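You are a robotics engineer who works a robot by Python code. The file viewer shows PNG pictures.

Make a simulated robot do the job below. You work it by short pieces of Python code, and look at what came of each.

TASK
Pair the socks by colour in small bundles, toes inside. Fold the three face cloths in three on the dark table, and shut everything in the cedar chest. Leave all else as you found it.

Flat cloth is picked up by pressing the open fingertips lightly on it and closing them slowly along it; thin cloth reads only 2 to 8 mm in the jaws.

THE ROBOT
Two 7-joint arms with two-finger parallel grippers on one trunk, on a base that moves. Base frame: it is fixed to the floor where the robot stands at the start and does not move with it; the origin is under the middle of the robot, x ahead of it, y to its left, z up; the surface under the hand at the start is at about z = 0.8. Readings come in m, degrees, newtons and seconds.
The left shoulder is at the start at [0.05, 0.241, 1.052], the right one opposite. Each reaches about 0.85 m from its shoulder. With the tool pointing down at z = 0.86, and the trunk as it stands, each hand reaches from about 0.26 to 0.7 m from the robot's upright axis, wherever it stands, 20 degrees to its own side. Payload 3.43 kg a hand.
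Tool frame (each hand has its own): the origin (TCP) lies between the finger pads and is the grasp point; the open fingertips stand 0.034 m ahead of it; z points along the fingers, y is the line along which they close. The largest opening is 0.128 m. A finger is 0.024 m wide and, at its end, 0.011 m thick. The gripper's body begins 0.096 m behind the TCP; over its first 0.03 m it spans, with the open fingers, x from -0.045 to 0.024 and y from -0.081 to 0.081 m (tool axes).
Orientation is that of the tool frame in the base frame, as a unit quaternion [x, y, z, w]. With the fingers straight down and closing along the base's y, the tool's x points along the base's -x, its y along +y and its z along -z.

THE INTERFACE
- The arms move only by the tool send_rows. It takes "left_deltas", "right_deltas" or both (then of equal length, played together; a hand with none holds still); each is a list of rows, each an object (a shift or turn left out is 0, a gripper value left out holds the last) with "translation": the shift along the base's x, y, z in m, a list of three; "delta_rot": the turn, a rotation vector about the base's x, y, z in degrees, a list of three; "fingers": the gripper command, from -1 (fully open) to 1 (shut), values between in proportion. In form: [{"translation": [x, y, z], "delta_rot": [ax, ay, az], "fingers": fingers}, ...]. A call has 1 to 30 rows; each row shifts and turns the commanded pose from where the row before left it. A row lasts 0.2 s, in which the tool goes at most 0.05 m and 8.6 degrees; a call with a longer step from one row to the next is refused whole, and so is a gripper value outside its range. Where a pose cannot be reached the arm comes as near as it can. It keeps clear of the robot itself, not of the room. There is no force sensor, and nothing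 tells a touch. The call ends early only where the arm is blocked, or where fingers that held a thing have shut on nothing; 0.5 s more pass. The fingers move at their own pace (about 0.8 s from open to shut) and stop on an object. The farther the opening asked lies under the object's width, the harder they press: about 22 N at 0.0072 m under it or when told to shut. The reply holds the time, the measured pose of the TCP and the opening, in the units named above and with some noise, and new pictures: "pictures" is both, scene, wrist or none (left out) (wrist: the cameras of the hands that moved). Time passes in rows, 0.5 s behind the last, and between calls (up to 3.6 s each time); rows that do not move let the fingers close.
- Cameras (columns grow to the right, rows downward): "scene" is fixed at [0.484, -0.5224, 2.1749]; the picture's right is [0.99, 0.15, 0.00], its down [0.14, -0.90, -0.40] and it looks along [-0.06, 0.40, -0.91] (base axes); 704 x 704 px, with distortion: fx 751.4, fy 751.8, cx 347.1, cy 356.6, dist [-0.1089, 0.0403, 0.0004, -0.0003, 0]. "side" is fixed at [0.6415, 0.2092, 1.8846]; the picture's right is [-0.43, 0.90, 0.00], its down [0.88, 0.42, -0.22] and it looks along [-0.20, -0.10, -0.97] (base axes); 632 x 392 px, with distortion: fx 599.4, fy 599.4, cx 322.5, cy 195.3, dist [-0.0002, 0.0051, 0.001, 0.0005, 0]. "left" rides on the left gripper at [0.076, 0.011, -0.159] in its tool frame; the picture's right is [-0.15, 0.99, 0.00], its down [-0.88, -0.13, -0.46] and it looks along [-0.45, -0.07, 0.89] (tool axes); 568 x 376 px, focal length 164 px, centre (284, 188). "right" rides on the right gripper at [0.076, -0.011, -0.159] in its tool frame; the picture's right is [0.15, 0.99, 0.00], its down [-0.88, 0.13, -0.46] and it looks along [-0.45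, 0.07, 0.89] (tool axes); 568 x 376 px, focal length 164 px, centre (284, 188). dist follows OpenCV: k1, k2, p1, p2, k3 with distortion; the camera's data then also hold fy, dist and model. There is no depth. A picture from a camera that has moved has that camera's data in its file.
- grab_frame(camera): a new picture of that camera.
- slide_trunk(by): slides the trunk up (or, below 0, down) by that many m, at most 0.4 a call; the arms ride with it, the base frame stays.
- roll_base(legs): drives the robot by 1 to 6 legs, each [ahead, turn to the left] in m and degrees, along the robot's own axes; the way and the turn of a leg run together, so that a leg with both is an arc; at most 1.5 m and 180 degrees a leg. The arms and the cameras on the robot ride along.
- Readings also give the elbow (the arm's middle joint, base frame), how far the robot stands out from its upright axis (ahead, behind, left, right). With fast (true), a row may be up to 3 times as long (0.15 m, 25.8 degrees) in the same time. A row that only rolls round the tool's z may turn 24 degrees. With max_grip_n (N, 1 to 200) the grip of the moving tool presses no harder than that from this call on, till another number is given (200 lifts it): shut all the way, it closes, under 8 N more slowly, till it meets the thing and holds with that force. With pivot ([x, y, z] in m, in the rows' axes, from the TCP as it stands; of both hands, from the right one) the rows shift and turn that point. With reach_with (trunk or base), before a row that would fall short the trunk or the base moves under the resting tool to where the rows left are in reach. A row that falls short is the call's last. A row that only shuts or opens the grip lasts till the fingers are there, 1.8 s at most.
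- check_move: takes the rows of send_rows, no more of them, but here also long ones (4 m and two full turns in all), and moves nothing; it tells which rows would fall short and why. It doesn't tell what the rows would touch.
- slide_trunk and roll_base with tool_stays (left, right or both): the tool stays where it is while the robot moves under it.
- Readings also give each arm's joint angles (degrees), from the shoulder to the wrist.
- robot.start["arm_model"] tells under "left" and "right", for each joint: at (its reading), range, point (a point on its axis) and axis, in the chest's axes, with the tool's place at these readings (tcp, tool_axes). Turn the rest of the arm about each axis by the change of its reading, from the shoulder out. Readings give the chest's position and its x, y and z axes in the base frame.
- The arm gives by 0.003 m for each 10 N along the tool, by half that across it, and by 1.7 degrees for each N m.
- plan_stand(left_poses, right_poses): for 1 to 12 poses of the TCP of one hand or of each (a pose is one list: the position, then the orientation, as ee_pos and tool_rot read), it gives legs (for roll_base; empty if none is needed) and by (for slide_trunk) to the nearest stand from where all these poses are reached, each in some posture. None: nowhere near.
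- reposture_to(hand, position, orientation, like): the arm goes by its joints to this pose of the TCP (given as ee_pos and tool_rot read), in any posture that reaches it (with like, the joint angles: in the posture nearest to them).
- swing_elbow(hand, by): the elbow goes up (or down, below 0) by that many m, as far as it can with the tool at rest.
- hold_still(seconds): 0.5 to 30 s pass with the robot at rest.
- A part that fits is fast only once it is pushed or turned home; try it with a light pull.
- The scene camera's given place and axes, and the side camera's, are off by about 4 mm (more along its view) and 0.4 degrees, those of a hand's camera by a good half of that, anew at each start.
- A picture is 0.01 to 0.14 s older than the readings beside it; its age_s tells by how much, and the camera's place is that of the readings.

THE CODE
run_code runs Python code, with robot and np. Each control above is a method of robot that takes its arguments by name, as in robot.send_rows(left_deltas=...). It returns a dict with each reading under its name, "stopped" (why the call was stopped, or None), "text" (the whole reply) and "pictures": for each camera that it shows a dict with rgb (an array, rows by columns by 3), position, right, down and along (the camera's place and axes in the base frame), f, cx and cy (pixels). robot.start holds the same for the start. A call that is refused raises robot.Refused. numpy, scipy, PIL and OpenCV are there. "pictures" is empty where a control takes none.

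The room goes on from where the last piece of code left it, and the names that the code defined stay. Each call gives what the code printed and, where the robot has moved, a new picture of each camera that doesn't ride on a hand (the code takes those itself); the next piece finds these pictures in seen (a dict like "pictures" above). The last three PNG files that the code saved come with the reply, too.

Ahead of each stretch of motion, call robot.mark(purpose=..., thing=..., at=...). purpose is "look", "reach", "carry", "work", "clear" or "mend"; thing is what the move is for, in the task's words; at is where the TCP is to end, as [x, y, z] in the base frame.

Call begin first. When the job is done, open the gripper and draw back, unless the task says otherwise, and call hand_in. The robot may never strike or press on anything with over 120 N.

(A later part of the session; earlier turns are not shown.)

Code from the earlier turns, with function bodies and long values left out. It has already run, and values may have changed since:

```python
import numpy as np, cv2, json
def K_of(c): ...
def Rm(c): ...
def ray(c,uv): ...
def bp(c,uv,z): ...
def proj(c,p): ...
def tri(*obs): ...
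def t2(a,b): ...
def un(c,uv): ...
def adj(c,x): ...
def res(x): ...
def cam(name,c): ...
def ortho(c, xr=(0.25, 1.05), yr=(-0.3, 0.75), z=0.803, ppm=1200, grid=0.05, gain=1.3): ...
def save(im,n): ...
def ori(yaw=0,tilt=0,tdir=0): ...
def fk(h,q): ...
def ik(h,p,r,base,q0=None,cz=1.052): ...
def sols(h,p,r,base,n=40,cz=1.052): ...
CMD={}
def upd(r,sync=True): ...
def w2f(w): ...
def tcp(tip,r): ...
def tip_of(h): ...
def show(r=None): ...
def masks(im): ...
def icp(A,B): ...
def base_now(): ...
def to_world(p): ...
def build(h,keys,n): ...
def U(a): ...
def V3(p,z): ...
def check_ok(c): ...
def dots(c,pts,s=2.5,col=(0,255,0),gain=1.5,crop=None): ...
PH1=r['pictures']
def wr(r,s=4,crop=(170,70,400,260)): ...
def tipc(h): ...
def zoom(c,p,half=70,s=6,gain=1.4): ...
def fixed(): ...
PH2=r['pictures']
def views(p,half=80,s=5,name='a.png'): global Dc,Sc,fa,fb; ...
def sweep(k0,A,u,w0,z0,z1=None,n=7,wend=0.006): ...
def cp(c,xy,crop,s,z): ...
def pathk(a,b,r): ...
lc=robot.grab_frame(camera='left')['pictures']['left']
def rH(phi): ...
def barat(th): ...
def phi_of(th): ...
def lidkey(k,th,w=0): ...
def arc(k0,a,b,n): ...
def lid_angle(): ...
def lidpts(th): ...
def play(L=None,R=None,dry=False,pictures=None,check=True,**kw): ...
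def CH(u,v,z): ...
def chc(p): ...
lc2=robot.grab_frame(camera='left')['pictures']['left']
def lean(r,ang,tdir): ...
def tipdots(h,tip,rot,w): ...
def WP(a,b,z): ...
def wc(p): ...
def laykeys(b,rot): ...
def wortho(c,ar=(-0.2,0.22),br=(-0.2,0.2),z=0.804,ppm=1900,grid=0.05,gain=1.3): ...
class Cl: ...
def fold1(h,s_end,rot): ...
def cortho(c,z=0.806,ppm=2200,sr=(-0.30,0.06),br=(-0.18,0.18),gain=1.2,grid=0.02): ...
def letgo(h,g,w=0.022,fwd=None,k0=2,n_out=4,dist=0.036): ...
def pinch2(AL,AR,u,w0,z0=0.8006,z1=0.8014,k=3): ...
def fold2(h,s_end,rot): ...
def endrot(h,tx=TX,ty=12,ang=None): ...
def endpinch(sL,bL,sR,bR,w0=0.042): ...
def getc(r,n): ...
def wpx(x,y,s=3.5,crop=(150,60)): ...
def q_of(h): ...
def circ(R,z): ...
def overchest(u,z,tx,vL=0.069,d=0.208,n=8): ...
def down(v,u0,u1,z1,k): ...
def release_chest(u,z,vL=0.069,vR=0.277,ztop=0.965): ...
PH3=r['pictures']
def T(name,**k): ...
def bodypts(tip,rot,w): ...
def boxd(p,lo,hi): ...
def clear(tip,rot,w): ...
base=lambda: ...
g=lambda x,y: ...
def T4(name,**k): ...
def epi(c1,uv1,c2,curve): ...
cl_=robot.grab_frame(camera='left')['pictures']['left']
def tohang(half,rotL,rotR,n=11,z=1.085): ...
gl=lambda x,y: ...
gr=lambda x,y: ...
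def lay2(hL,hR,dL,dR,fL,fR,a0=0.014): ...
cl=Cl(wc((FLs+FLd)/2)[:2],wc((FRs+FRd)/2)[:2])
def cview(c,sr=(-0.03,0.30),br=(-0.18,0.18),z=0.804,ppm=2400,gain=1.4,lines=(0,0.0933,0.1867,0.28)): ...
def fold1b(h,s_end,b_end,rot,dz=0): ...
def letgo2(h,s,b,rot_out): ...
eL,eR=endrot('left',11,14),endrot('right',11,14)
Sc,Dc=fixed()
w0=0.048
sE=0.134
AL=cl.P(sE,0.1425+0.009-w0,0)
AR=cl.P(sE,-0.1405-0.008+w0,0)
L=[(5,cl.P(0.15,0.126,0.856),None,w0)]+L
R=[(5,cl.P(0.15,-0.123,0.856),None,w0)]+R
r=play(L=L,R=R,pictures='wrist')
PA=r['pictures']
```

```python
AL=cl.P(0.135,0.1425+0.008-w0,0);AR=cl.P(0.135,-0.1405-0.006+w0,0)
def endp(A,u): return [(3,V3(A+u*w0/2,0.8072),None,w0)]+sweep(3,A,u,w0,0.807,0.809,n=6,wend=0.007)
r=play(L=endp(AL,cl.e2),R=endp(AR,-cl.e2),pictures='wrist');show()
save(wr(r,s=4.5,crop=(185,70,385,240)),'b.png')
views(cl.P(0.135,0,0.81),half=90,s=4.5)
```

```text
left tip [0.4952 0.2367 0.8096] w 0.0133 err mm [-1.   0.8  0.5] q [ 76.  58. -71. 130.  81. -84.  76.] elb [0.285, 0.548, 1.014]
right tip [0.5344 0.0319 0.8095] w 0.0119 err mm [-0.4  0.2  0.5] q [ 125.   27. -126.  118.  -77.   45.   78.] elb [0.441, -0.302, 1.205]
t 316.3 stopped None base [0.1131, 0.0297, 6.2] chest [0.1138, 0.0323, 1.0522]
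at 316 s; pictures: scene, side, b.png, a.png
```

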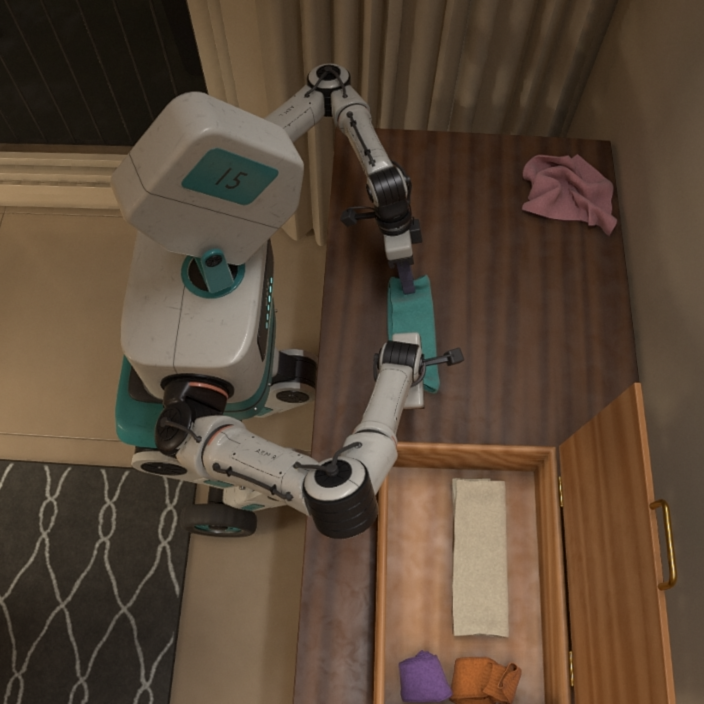

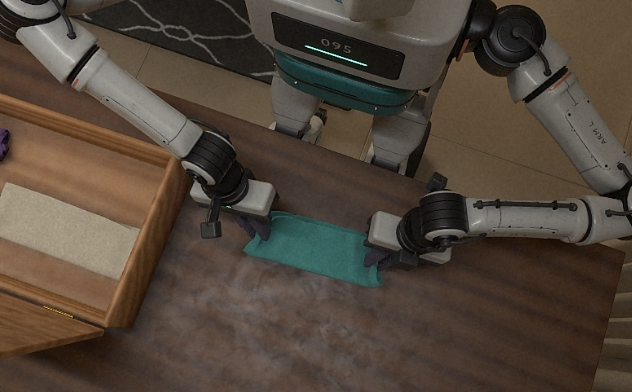

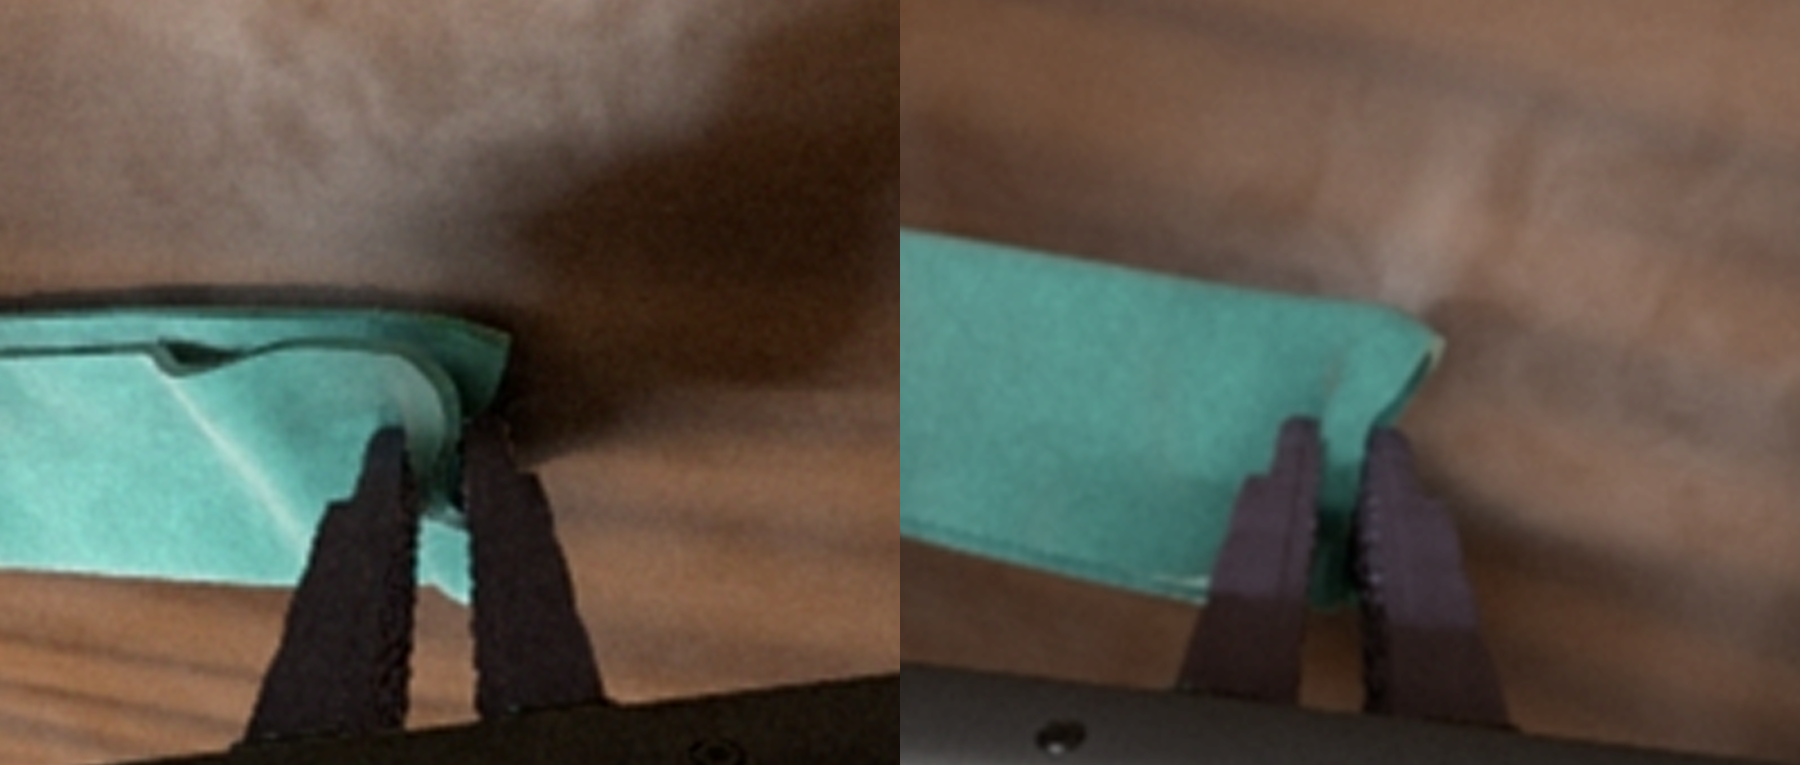

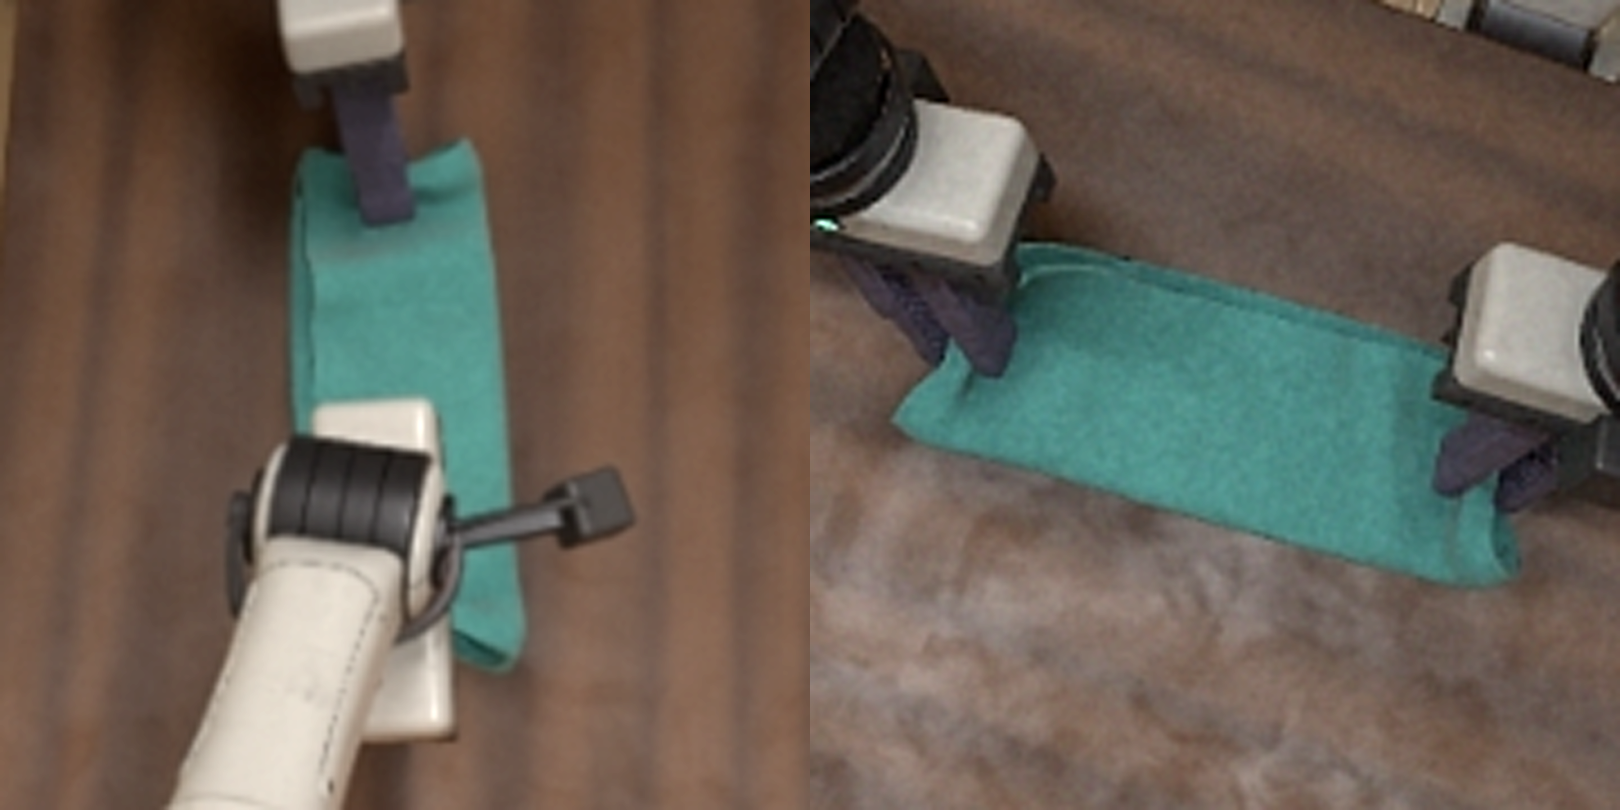

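```python
gL3=tipc('left').copy();gR3=tipc('right').copy();print(np.linalg.norm(gL3-gR3))
sh=cl.e1*0.02
pL=V3(gL3+sh,0.99);pR=V3(gR3+sh,0.99)
robot.mark(purpose='carry',thing='teal face cloth',at=tcp(CH(0.075,0.069,0.825),endrot('left',10,0,6.5)).tolist())
r=play(L=[(2,V3(gL3,0.828),None,0),(5,V3(pL-sh*0.5,0.92),None,0),(8,pL,endrot('left',11,3),0)],R=[(2,V3(gR3,0.829),None,0),(5,V3(pR-sh*0.5,0.92),None,0),(8,pR,endrot('right',11,3),0)],pictures='wrist');show()
views((pL+pR)/2,half=110,s=4)
save(wr(r,s=2.6,crop=(60,60,410,260)),'b.png')
for hd in(-20,-24,-28):
    for h,v in(('left',0.069),('right',0.277)):
        for z in(0.99,0.825):
            ro=endrot(h,8,0,6.5)
            q,e,er,pts=ik(h,tcp(CH(0.075,v,z),ro),ro,(0.1131,0.03,hd),q0=q_of(h));print(hd,h,z,round(e,1),q.round())
```

```text
0.20800000000000002
left tip [0.5141 0.2401 0.99  ] w 0.0133 err mm [-1.5  0.5 -0. ] q [ 112.   43.  -77.  110.  106. -104.   76.] elb [0.338, 0.496, 1.145]
right tip [0.5532 0.0357 0.9899] w 0.0119 err mm [-1.2  0.4 -0.1] q [ 139.   20. -112.   98.  -54.   76.   63.] elb [0.399, -0.269, 1.271]
t 318.5 stopped None base [0.1131, 0.0297, 6.2] chest [0.1141, 0.0324, 1.0521]
-20 left 0.99 0.0 [ 114.   -7.  -85.   54.  100. -105.   89.]
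-20 left 0.825 0.0 [ 97.  -3. -92.  69.  90. -91.  98.]
-20 right 0.99 0.0 [ 124.   28. -116.   59.  -60.   91.   -1.]
-20 right 0.825 0.0 [ 113.   33. -123.   73.  -66.   70.    5.]
-24 left 0.99 0.0 [ 113.   -1.  -85.   61.  100. -105.   93.]
-24 left 0.825 0.0 [ 97.   3. -92.  75.  89. -92. 102.]
-24 right 0.99 0.0 [ 121.   21. -114.   51.  -59.   91.   -4.]
-24 right 0.825 0.0 [ 110.   27. -120.   67.  -65.   71.    3.]
-28 left 0.99 0.0 [ 113.    5.  -85.   66.  101. -106.   97.]
-28 left 0.825 0.0 [ 97.   9. -92.  80.  89. -93. 105.]
-28 right 0.99 0.0 [ 119.   13. -113.   42.  -58.   93.   -8.]
-28 right 0.825 0.0 [ 108.   20. -118.   60.  -64.   72.   -0.]
at 319 s; pictures: scene, side, a.png, b.png
```

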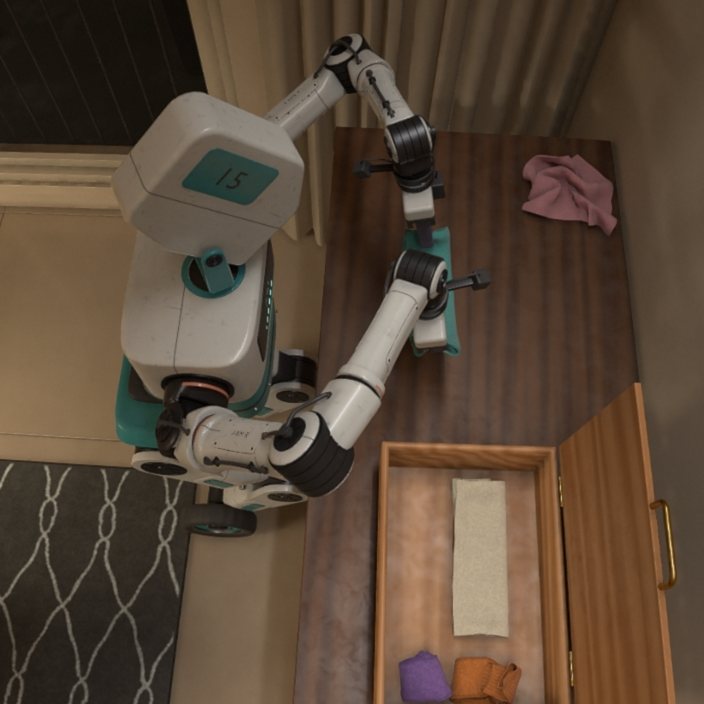

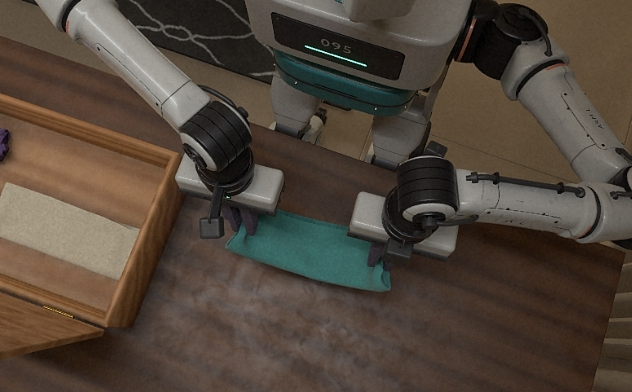

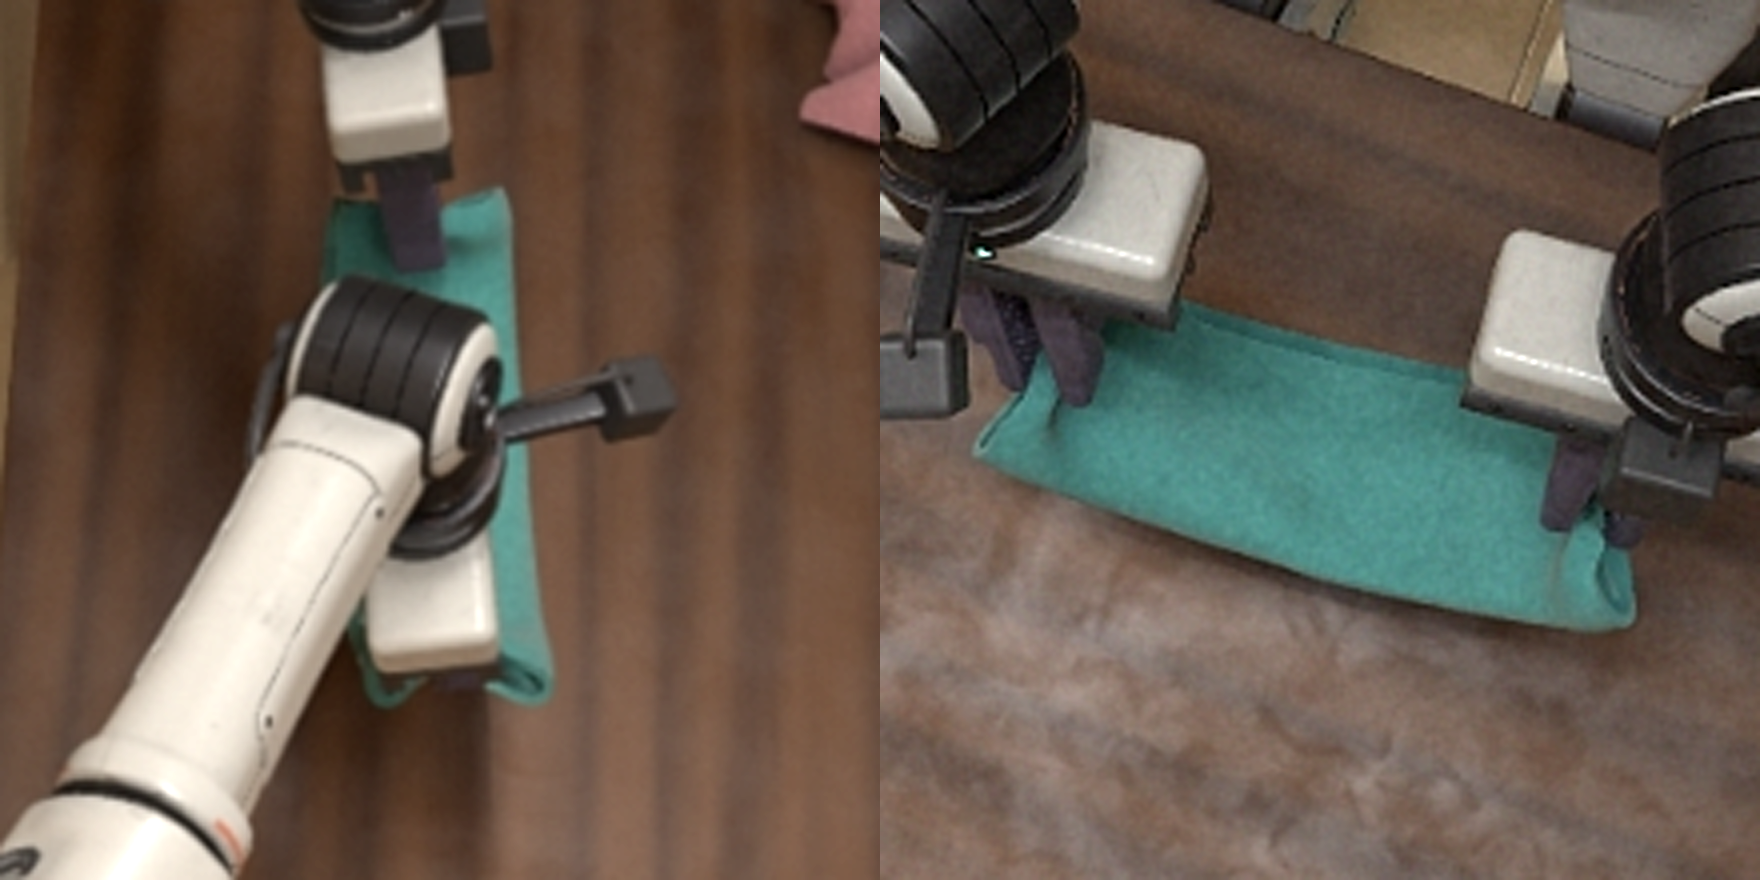

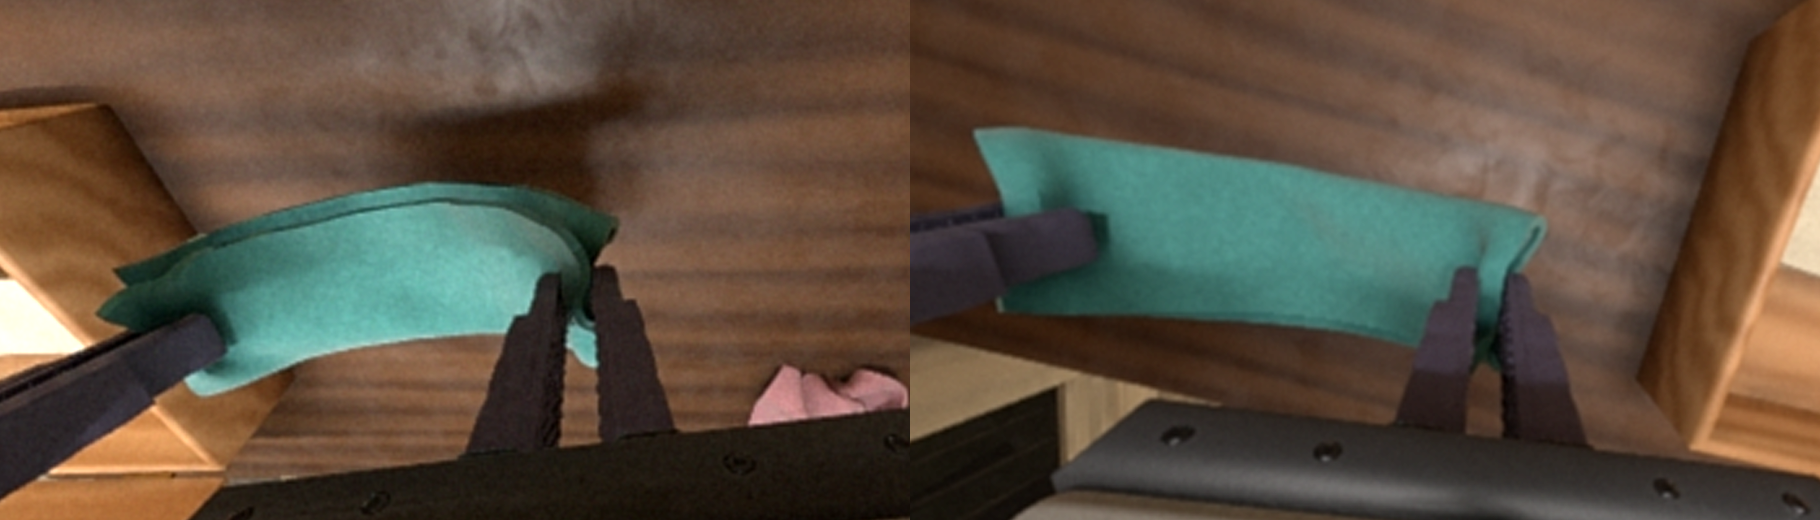

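```python
r=upd(robot.roll_base(legs=[[0,-28]]));show()
L,R=overchest(0.075,0.984,9,vL=0.068,n=8)
def down(v,u0,u1,z1,k): return [(k+2,CH(u0+(u1-u0)*0.5,v,0.93),None,0),(k+5,CH(u1,v,z1+0.027),None,0),(k+8,CH(u1,v,z1),None,0)]
L+=down(0.068,0.075,0.075,0.825,8);R+=down(0.276,0.075,0.075,0.825,8)
r=play(L=L,R=R,pictures='wrist');show()
views(CH(0.12,0.19,0.82),half=110,s=4)
save(wr(r,s=2.6,crop=(60,60,410,260)),'b.png')
```

```text
left tip [0.5655 0.0276 0.9895] w 0.0129 err mm [0. 0. 0.] q [ 112.   43.  -77.  110.  105. -104.   76.] elb [0.53, 0.337, 1.144]
right tip [ 0.5036 -0.171   0.9894] w 0.0119 err mm [0. 0. 0.] q [ 139.   20. -112.   98.  -54.   76.   63.] elb [0.224, -0.368, 1.271]
t 320.4 stopped None base [0.1132, 0.0346, -22.0] chest [0.1142, 0.0326, 1.0521]
left tip [ 0.5658 -0.193   0.8255] w 0.0129 err mm [-0.4 -0.3  0.5] q [100.  -0. -96.  73.  92. -89. 101.] elb [0.526, 0.103, 1.103]
right tip [ 0.5889 -0.3995  0.8253] w 0.0119 err mm [-0.9 -0.1  0.3] q [ 110.   32. -118.   71.  -67.   71.    4.] elb [0.252, -0.447, 1.135]
t 324.0 stopped None base [0.1132, 0.0345, -22.0] chest [0.114, 0.0324, 1.0521]
at 324 s; pictures: scene, side, a.png, b.png
```

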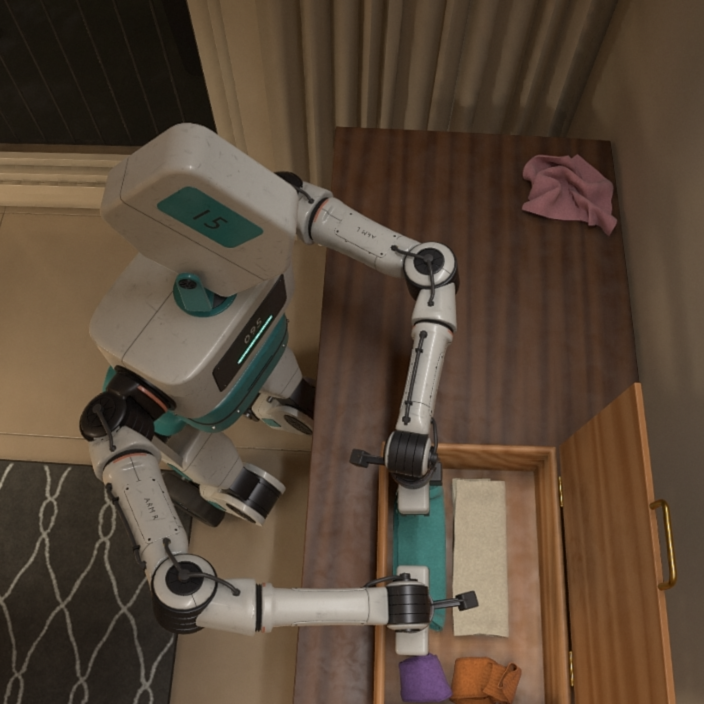

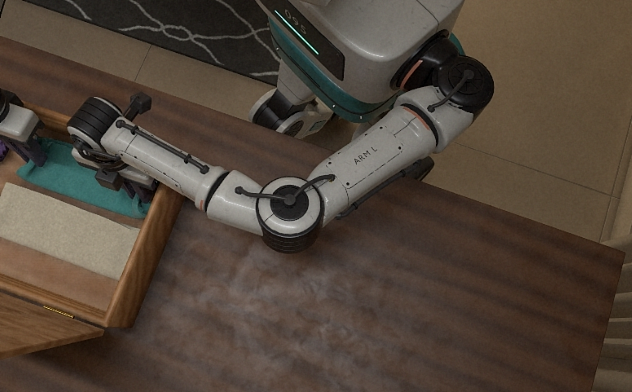

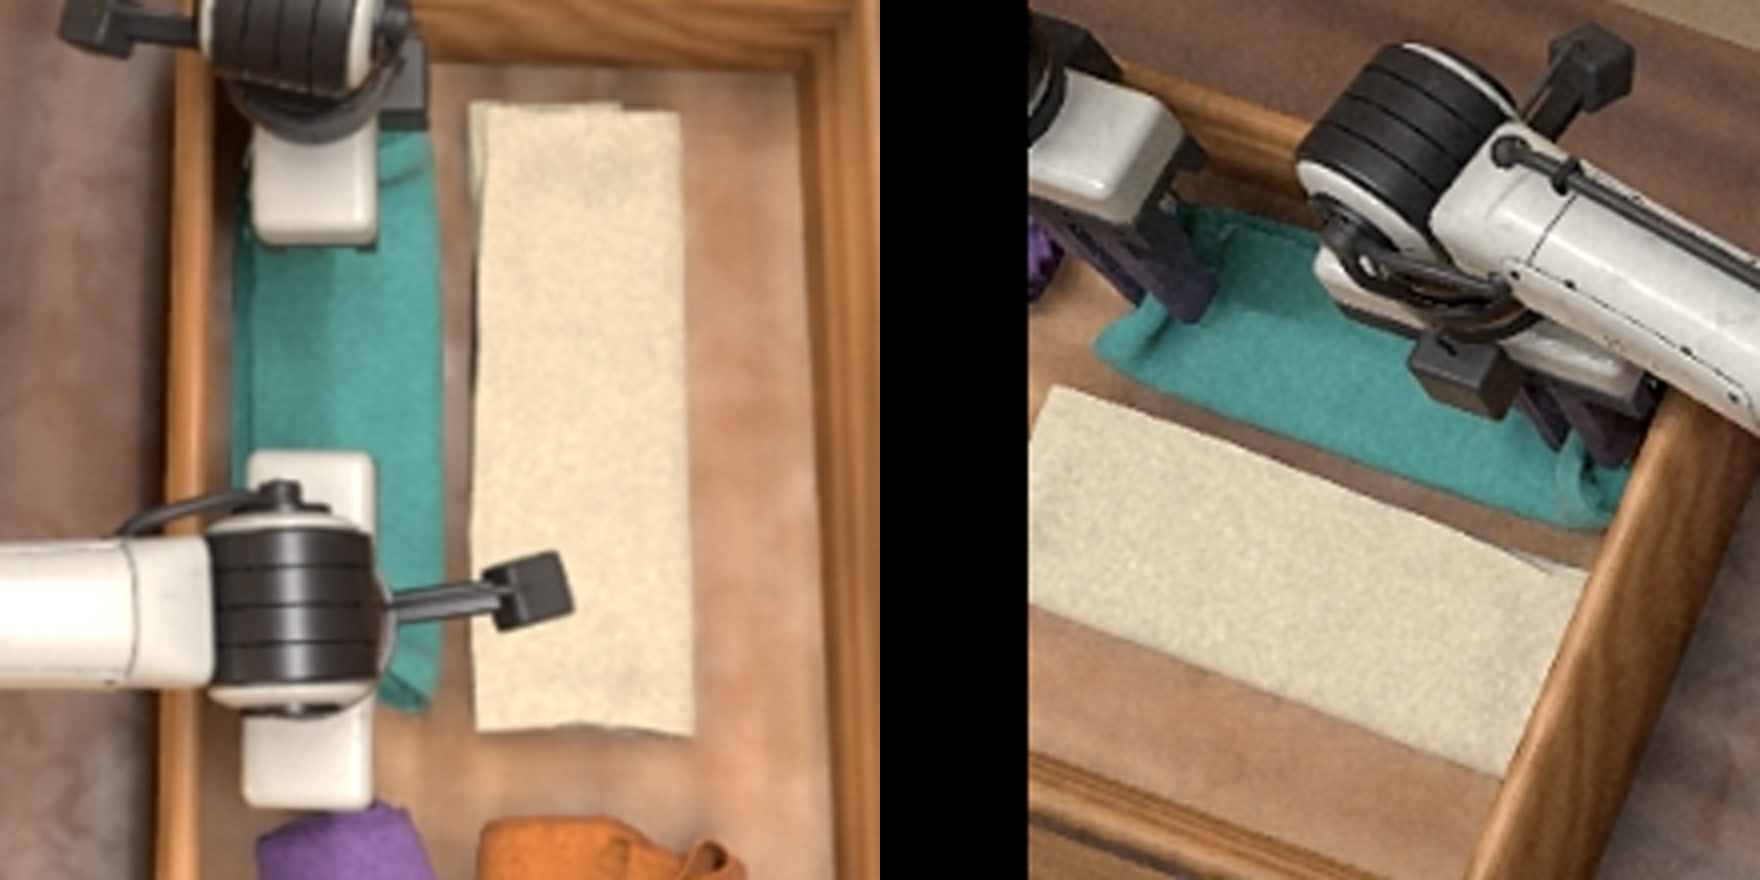

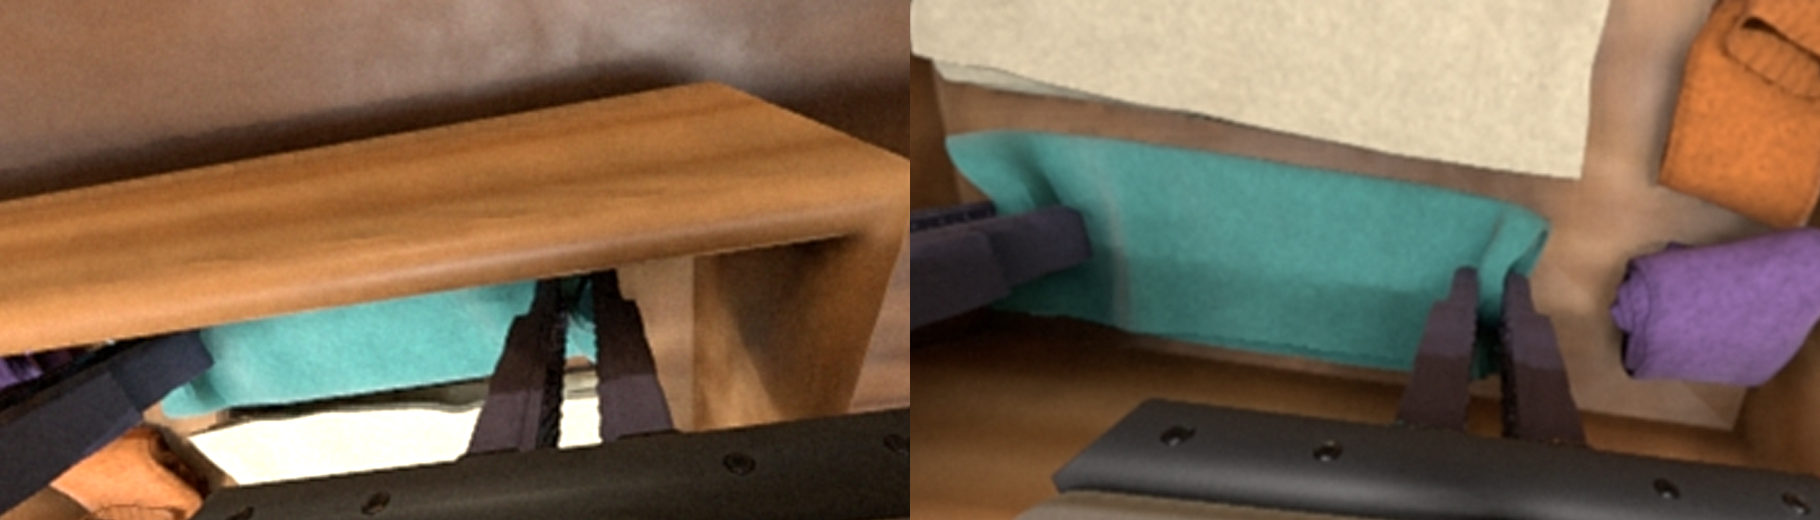

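```python
def release_chest(u,z,vL=0.068,vR=0.276,ztop=0.97,du=0.02):
    L=[(1,CH(u,vL-0.002,z-0.001),None,0.02),(3,CH(u,vL-0.008,z),None,0.029),(5,CH(u-0.002,vL-0.011,z+0.018),None,0.029),(7,CH(u-du*0.35,vL-0.011,z+0.06),None,0.029),(10,CH(u-du,vL-0.009,ztop),None,0.03)]
    R=[(1,CH(u,vR+0.002,z-0.001),None,0.02),(3,CH(u,vR+0.011,z),None,0.035),(5,CH(u-0.002,vR+0.014,z+0.018),None,0.035),(7,CH(u-du*0.35,vR+0.014,z+0.06),None,0.035),(10,CH(u-du,vR+0.012,ztop),None,0.036)]
    return L,R
L,R=release_chest(0.075,0.825)
robot.mark(purpose='clear',thing='teal face cloth',at=tcp(L[-1][1],CMD['left'][1]).tolist())
r=play(L=L,R=R,pictures='wrist');show()
PH4=r['pictures']
views(CH(0.12,0.19,0.82),half=110,s=4)
save(np.vstack([dots(PH4['left'],None,s=2.4,crop=(0,0,568,270)),dots(PH4['right'],None,s=2.4,crop=(0,0,568,270))]),'b.png')
```

```text
left tip [ 0.545  -0.1868  0.9704] w 0.0296 err mm [-0.3 -0.7  0.4] q [ 113.   -2.  -87.   67.  102. -102.   98.] elb [0.503, 0.103, 1.175]
right tip [ 0.5713 -0.4138  0.9703] w 0.0347 err mm [-0.1 -0.2  0.2] q [ 122.   32. -114.   63.  -61.   88.   -1.] elb [0.232, -0.436, 1.191]
t 326.5 stopped None base [0.1132, 0.0345, -22.0] chest [0.1142, 0.0323, 1.0527]
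at 326 s; pictures: scene, side, a.png, b.png
```

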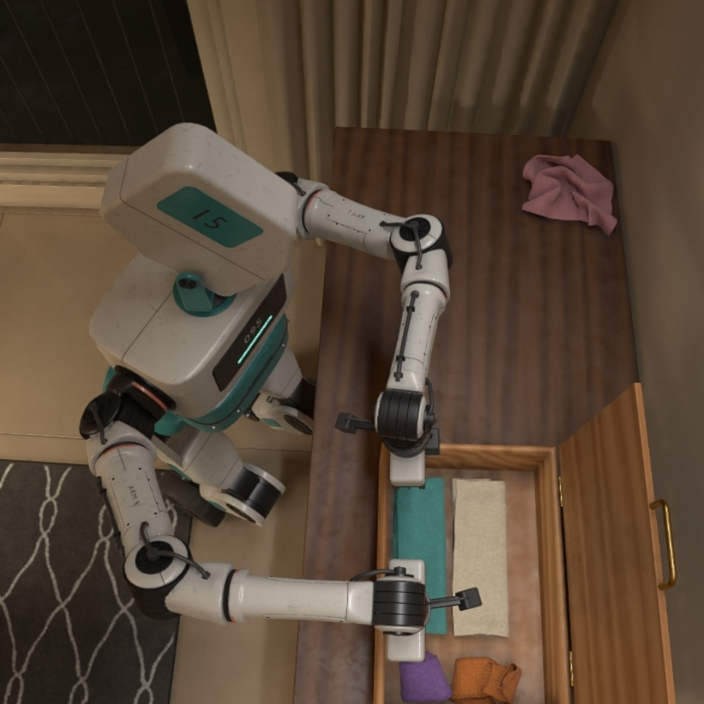

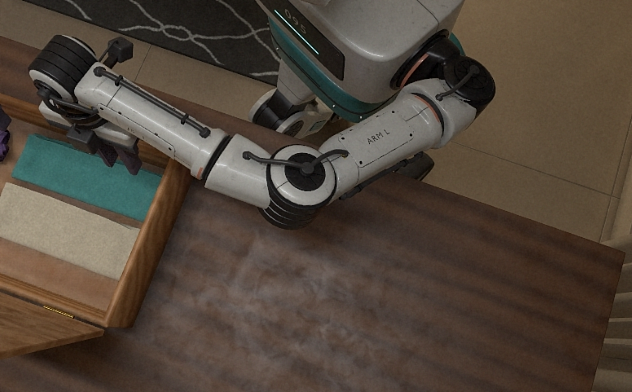

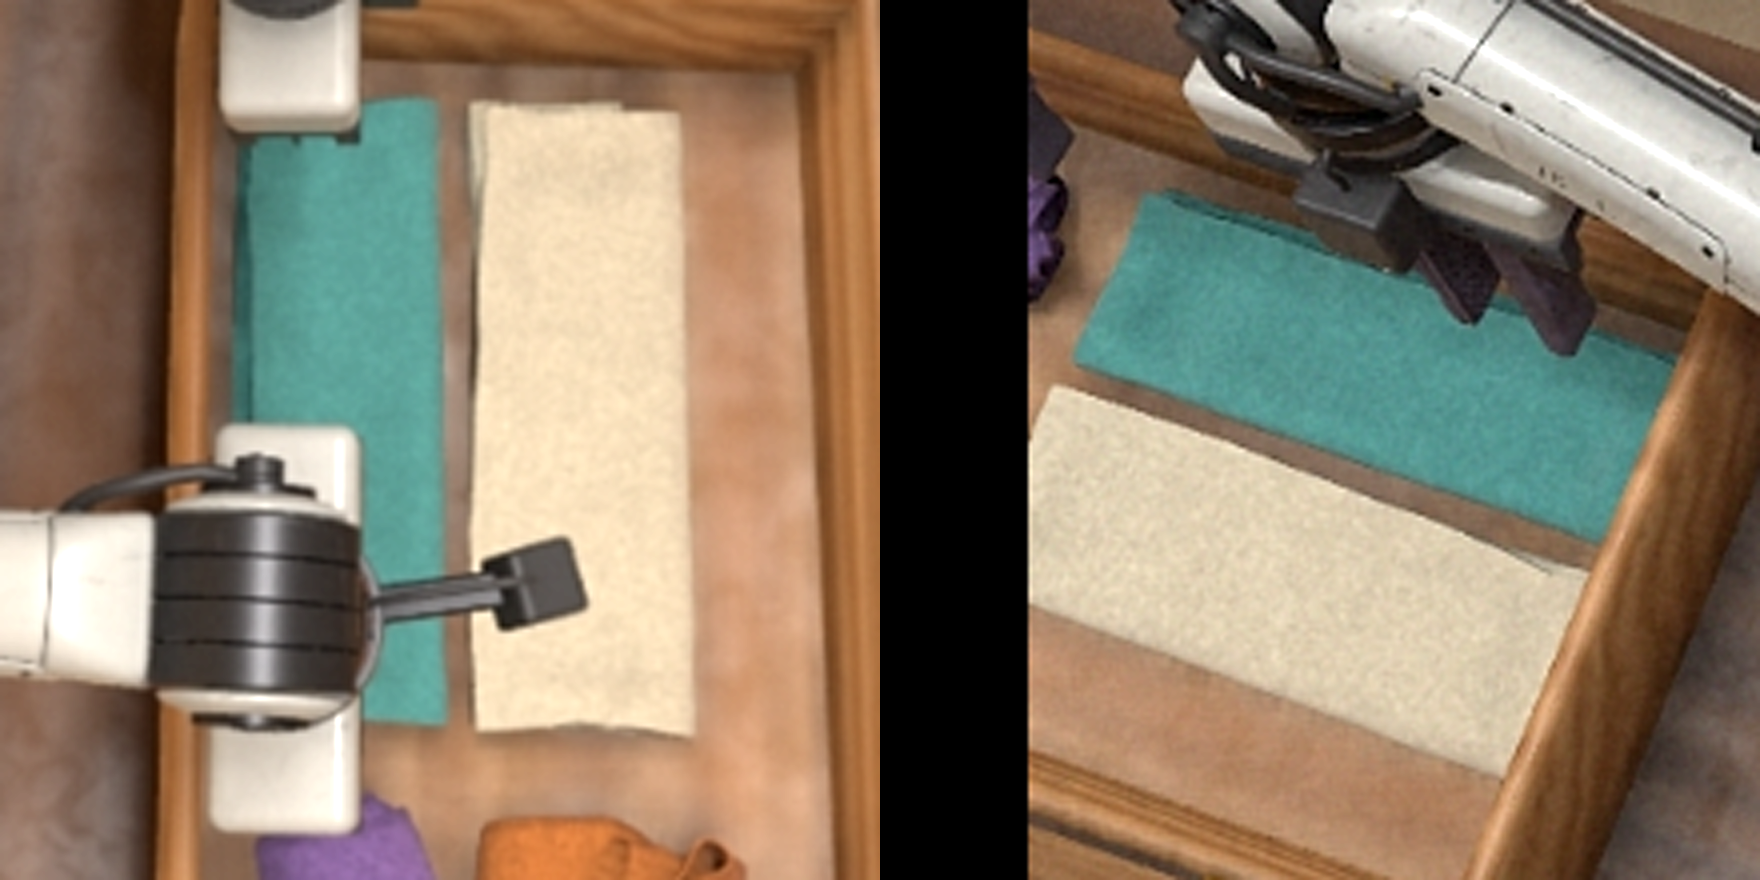

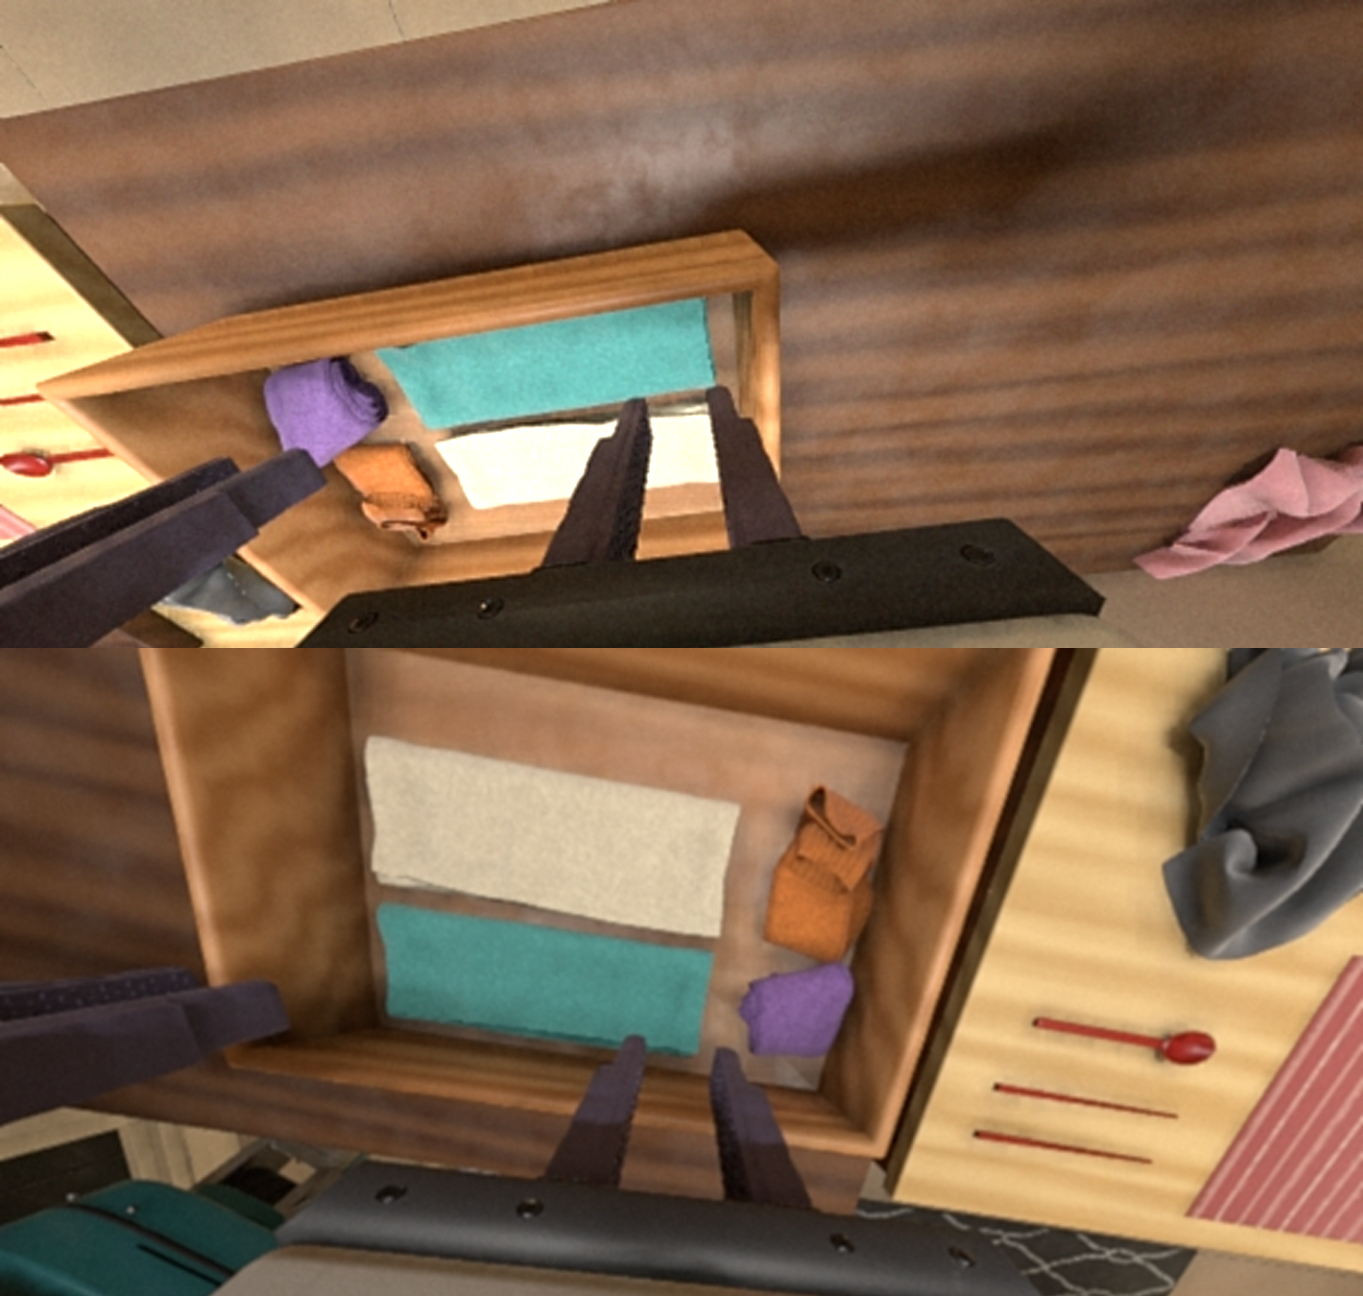

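```python
pt=[0.81,0.54,0.82]
Sc,Dc=fixed()
a,fa=zoom(Sc,pt,60,8,1.7)
save(a,'a.png')
ims=[];FW=[];CW=(PH1['right'],PH2['right'],lc,lc2,cl_,PH3['left'])
for c in CW:
    im,f=zoom(c,pt,60,5,1.3);ims.append(im);FW.append(f);print(np.round(c['position'],3))
save(np.vstack([np.hstack(ims[:3]),np.hstack(ims[3:])]),'b.png')
```

```text
[0.57  0.45  1.034]
[0.568 0.048 1.107]
[0.601 0.459 1.112]
[0.613 0.576 1.123]
[0.504 0.196 1.26 ]
[ 0.515 -0.178  1.134]
at 326 s; pictures: a.png, b.png
```

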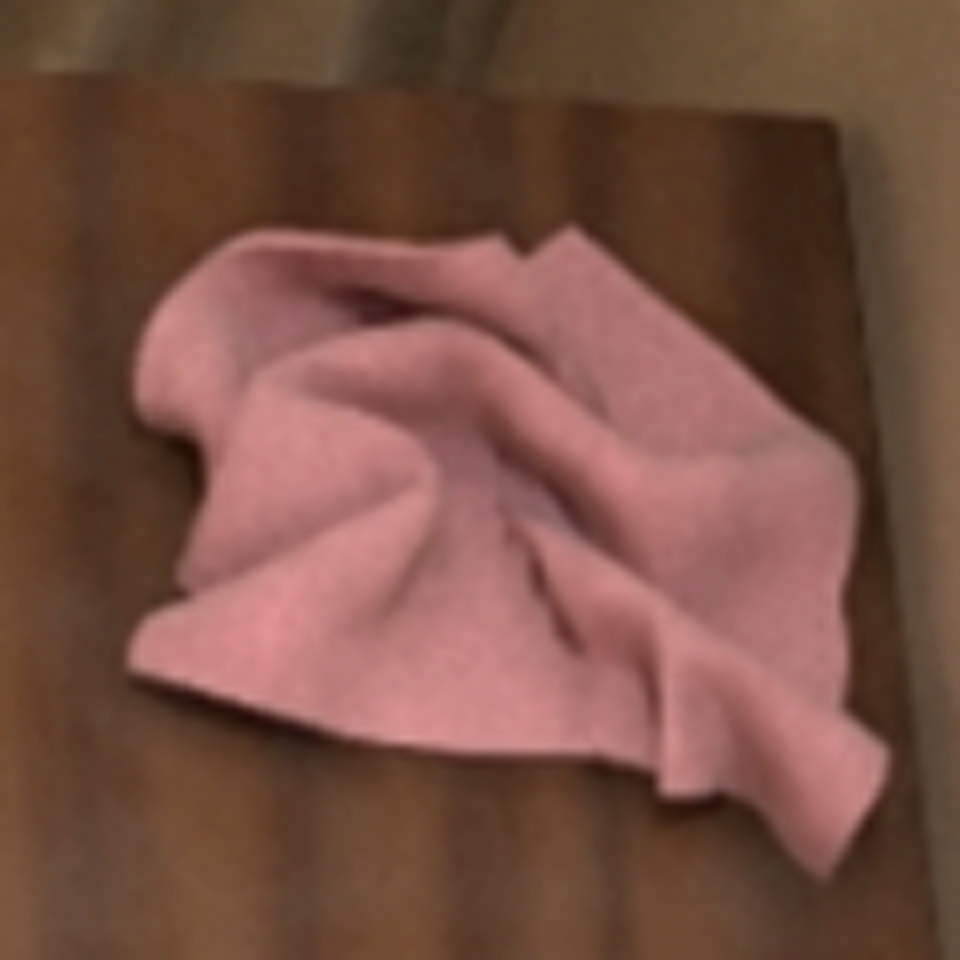

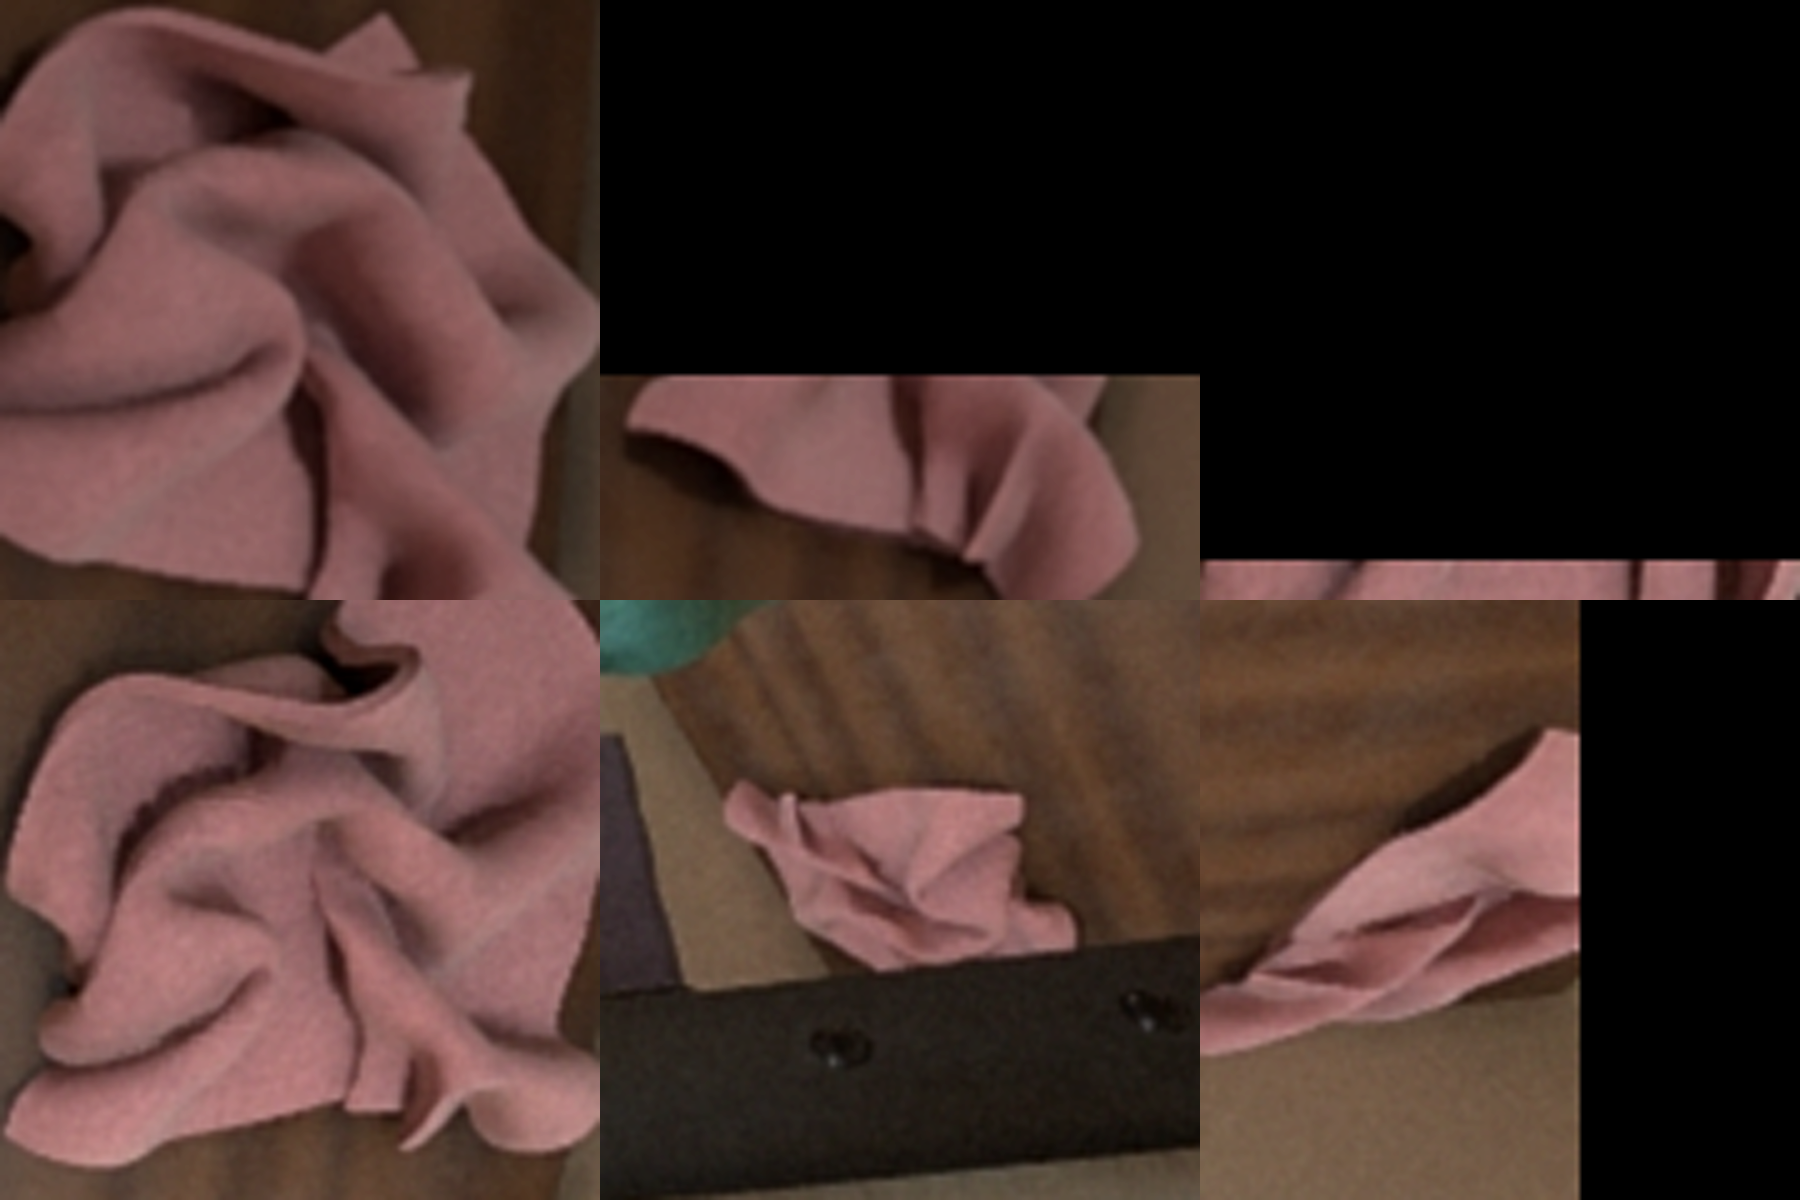

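```python
ims=[];FW=[];CW=(PH1['right'],lc2,lc,PH2['right'],cl_,PH4['left'])
pt=[0.735,0.49,0.82]
for c in CW:
    im,f=zoom(c,pt,50,6,1.4);ims.append(im);FW.append(f)
save(np.vstack([np.hstack(ims[:3]),np.hstack(ims[3:])]),'b.png')
save(np.hstack([zoom(PH1['right'],[0.81,0.54,0.82],100,4.5,1.4)[0],zoom(lc2,[0.81,0.54,0.82],100,4.5,1.4)[0]]),'c.png')
```

```text
at 326 s; pictures: b.png, c.png
```

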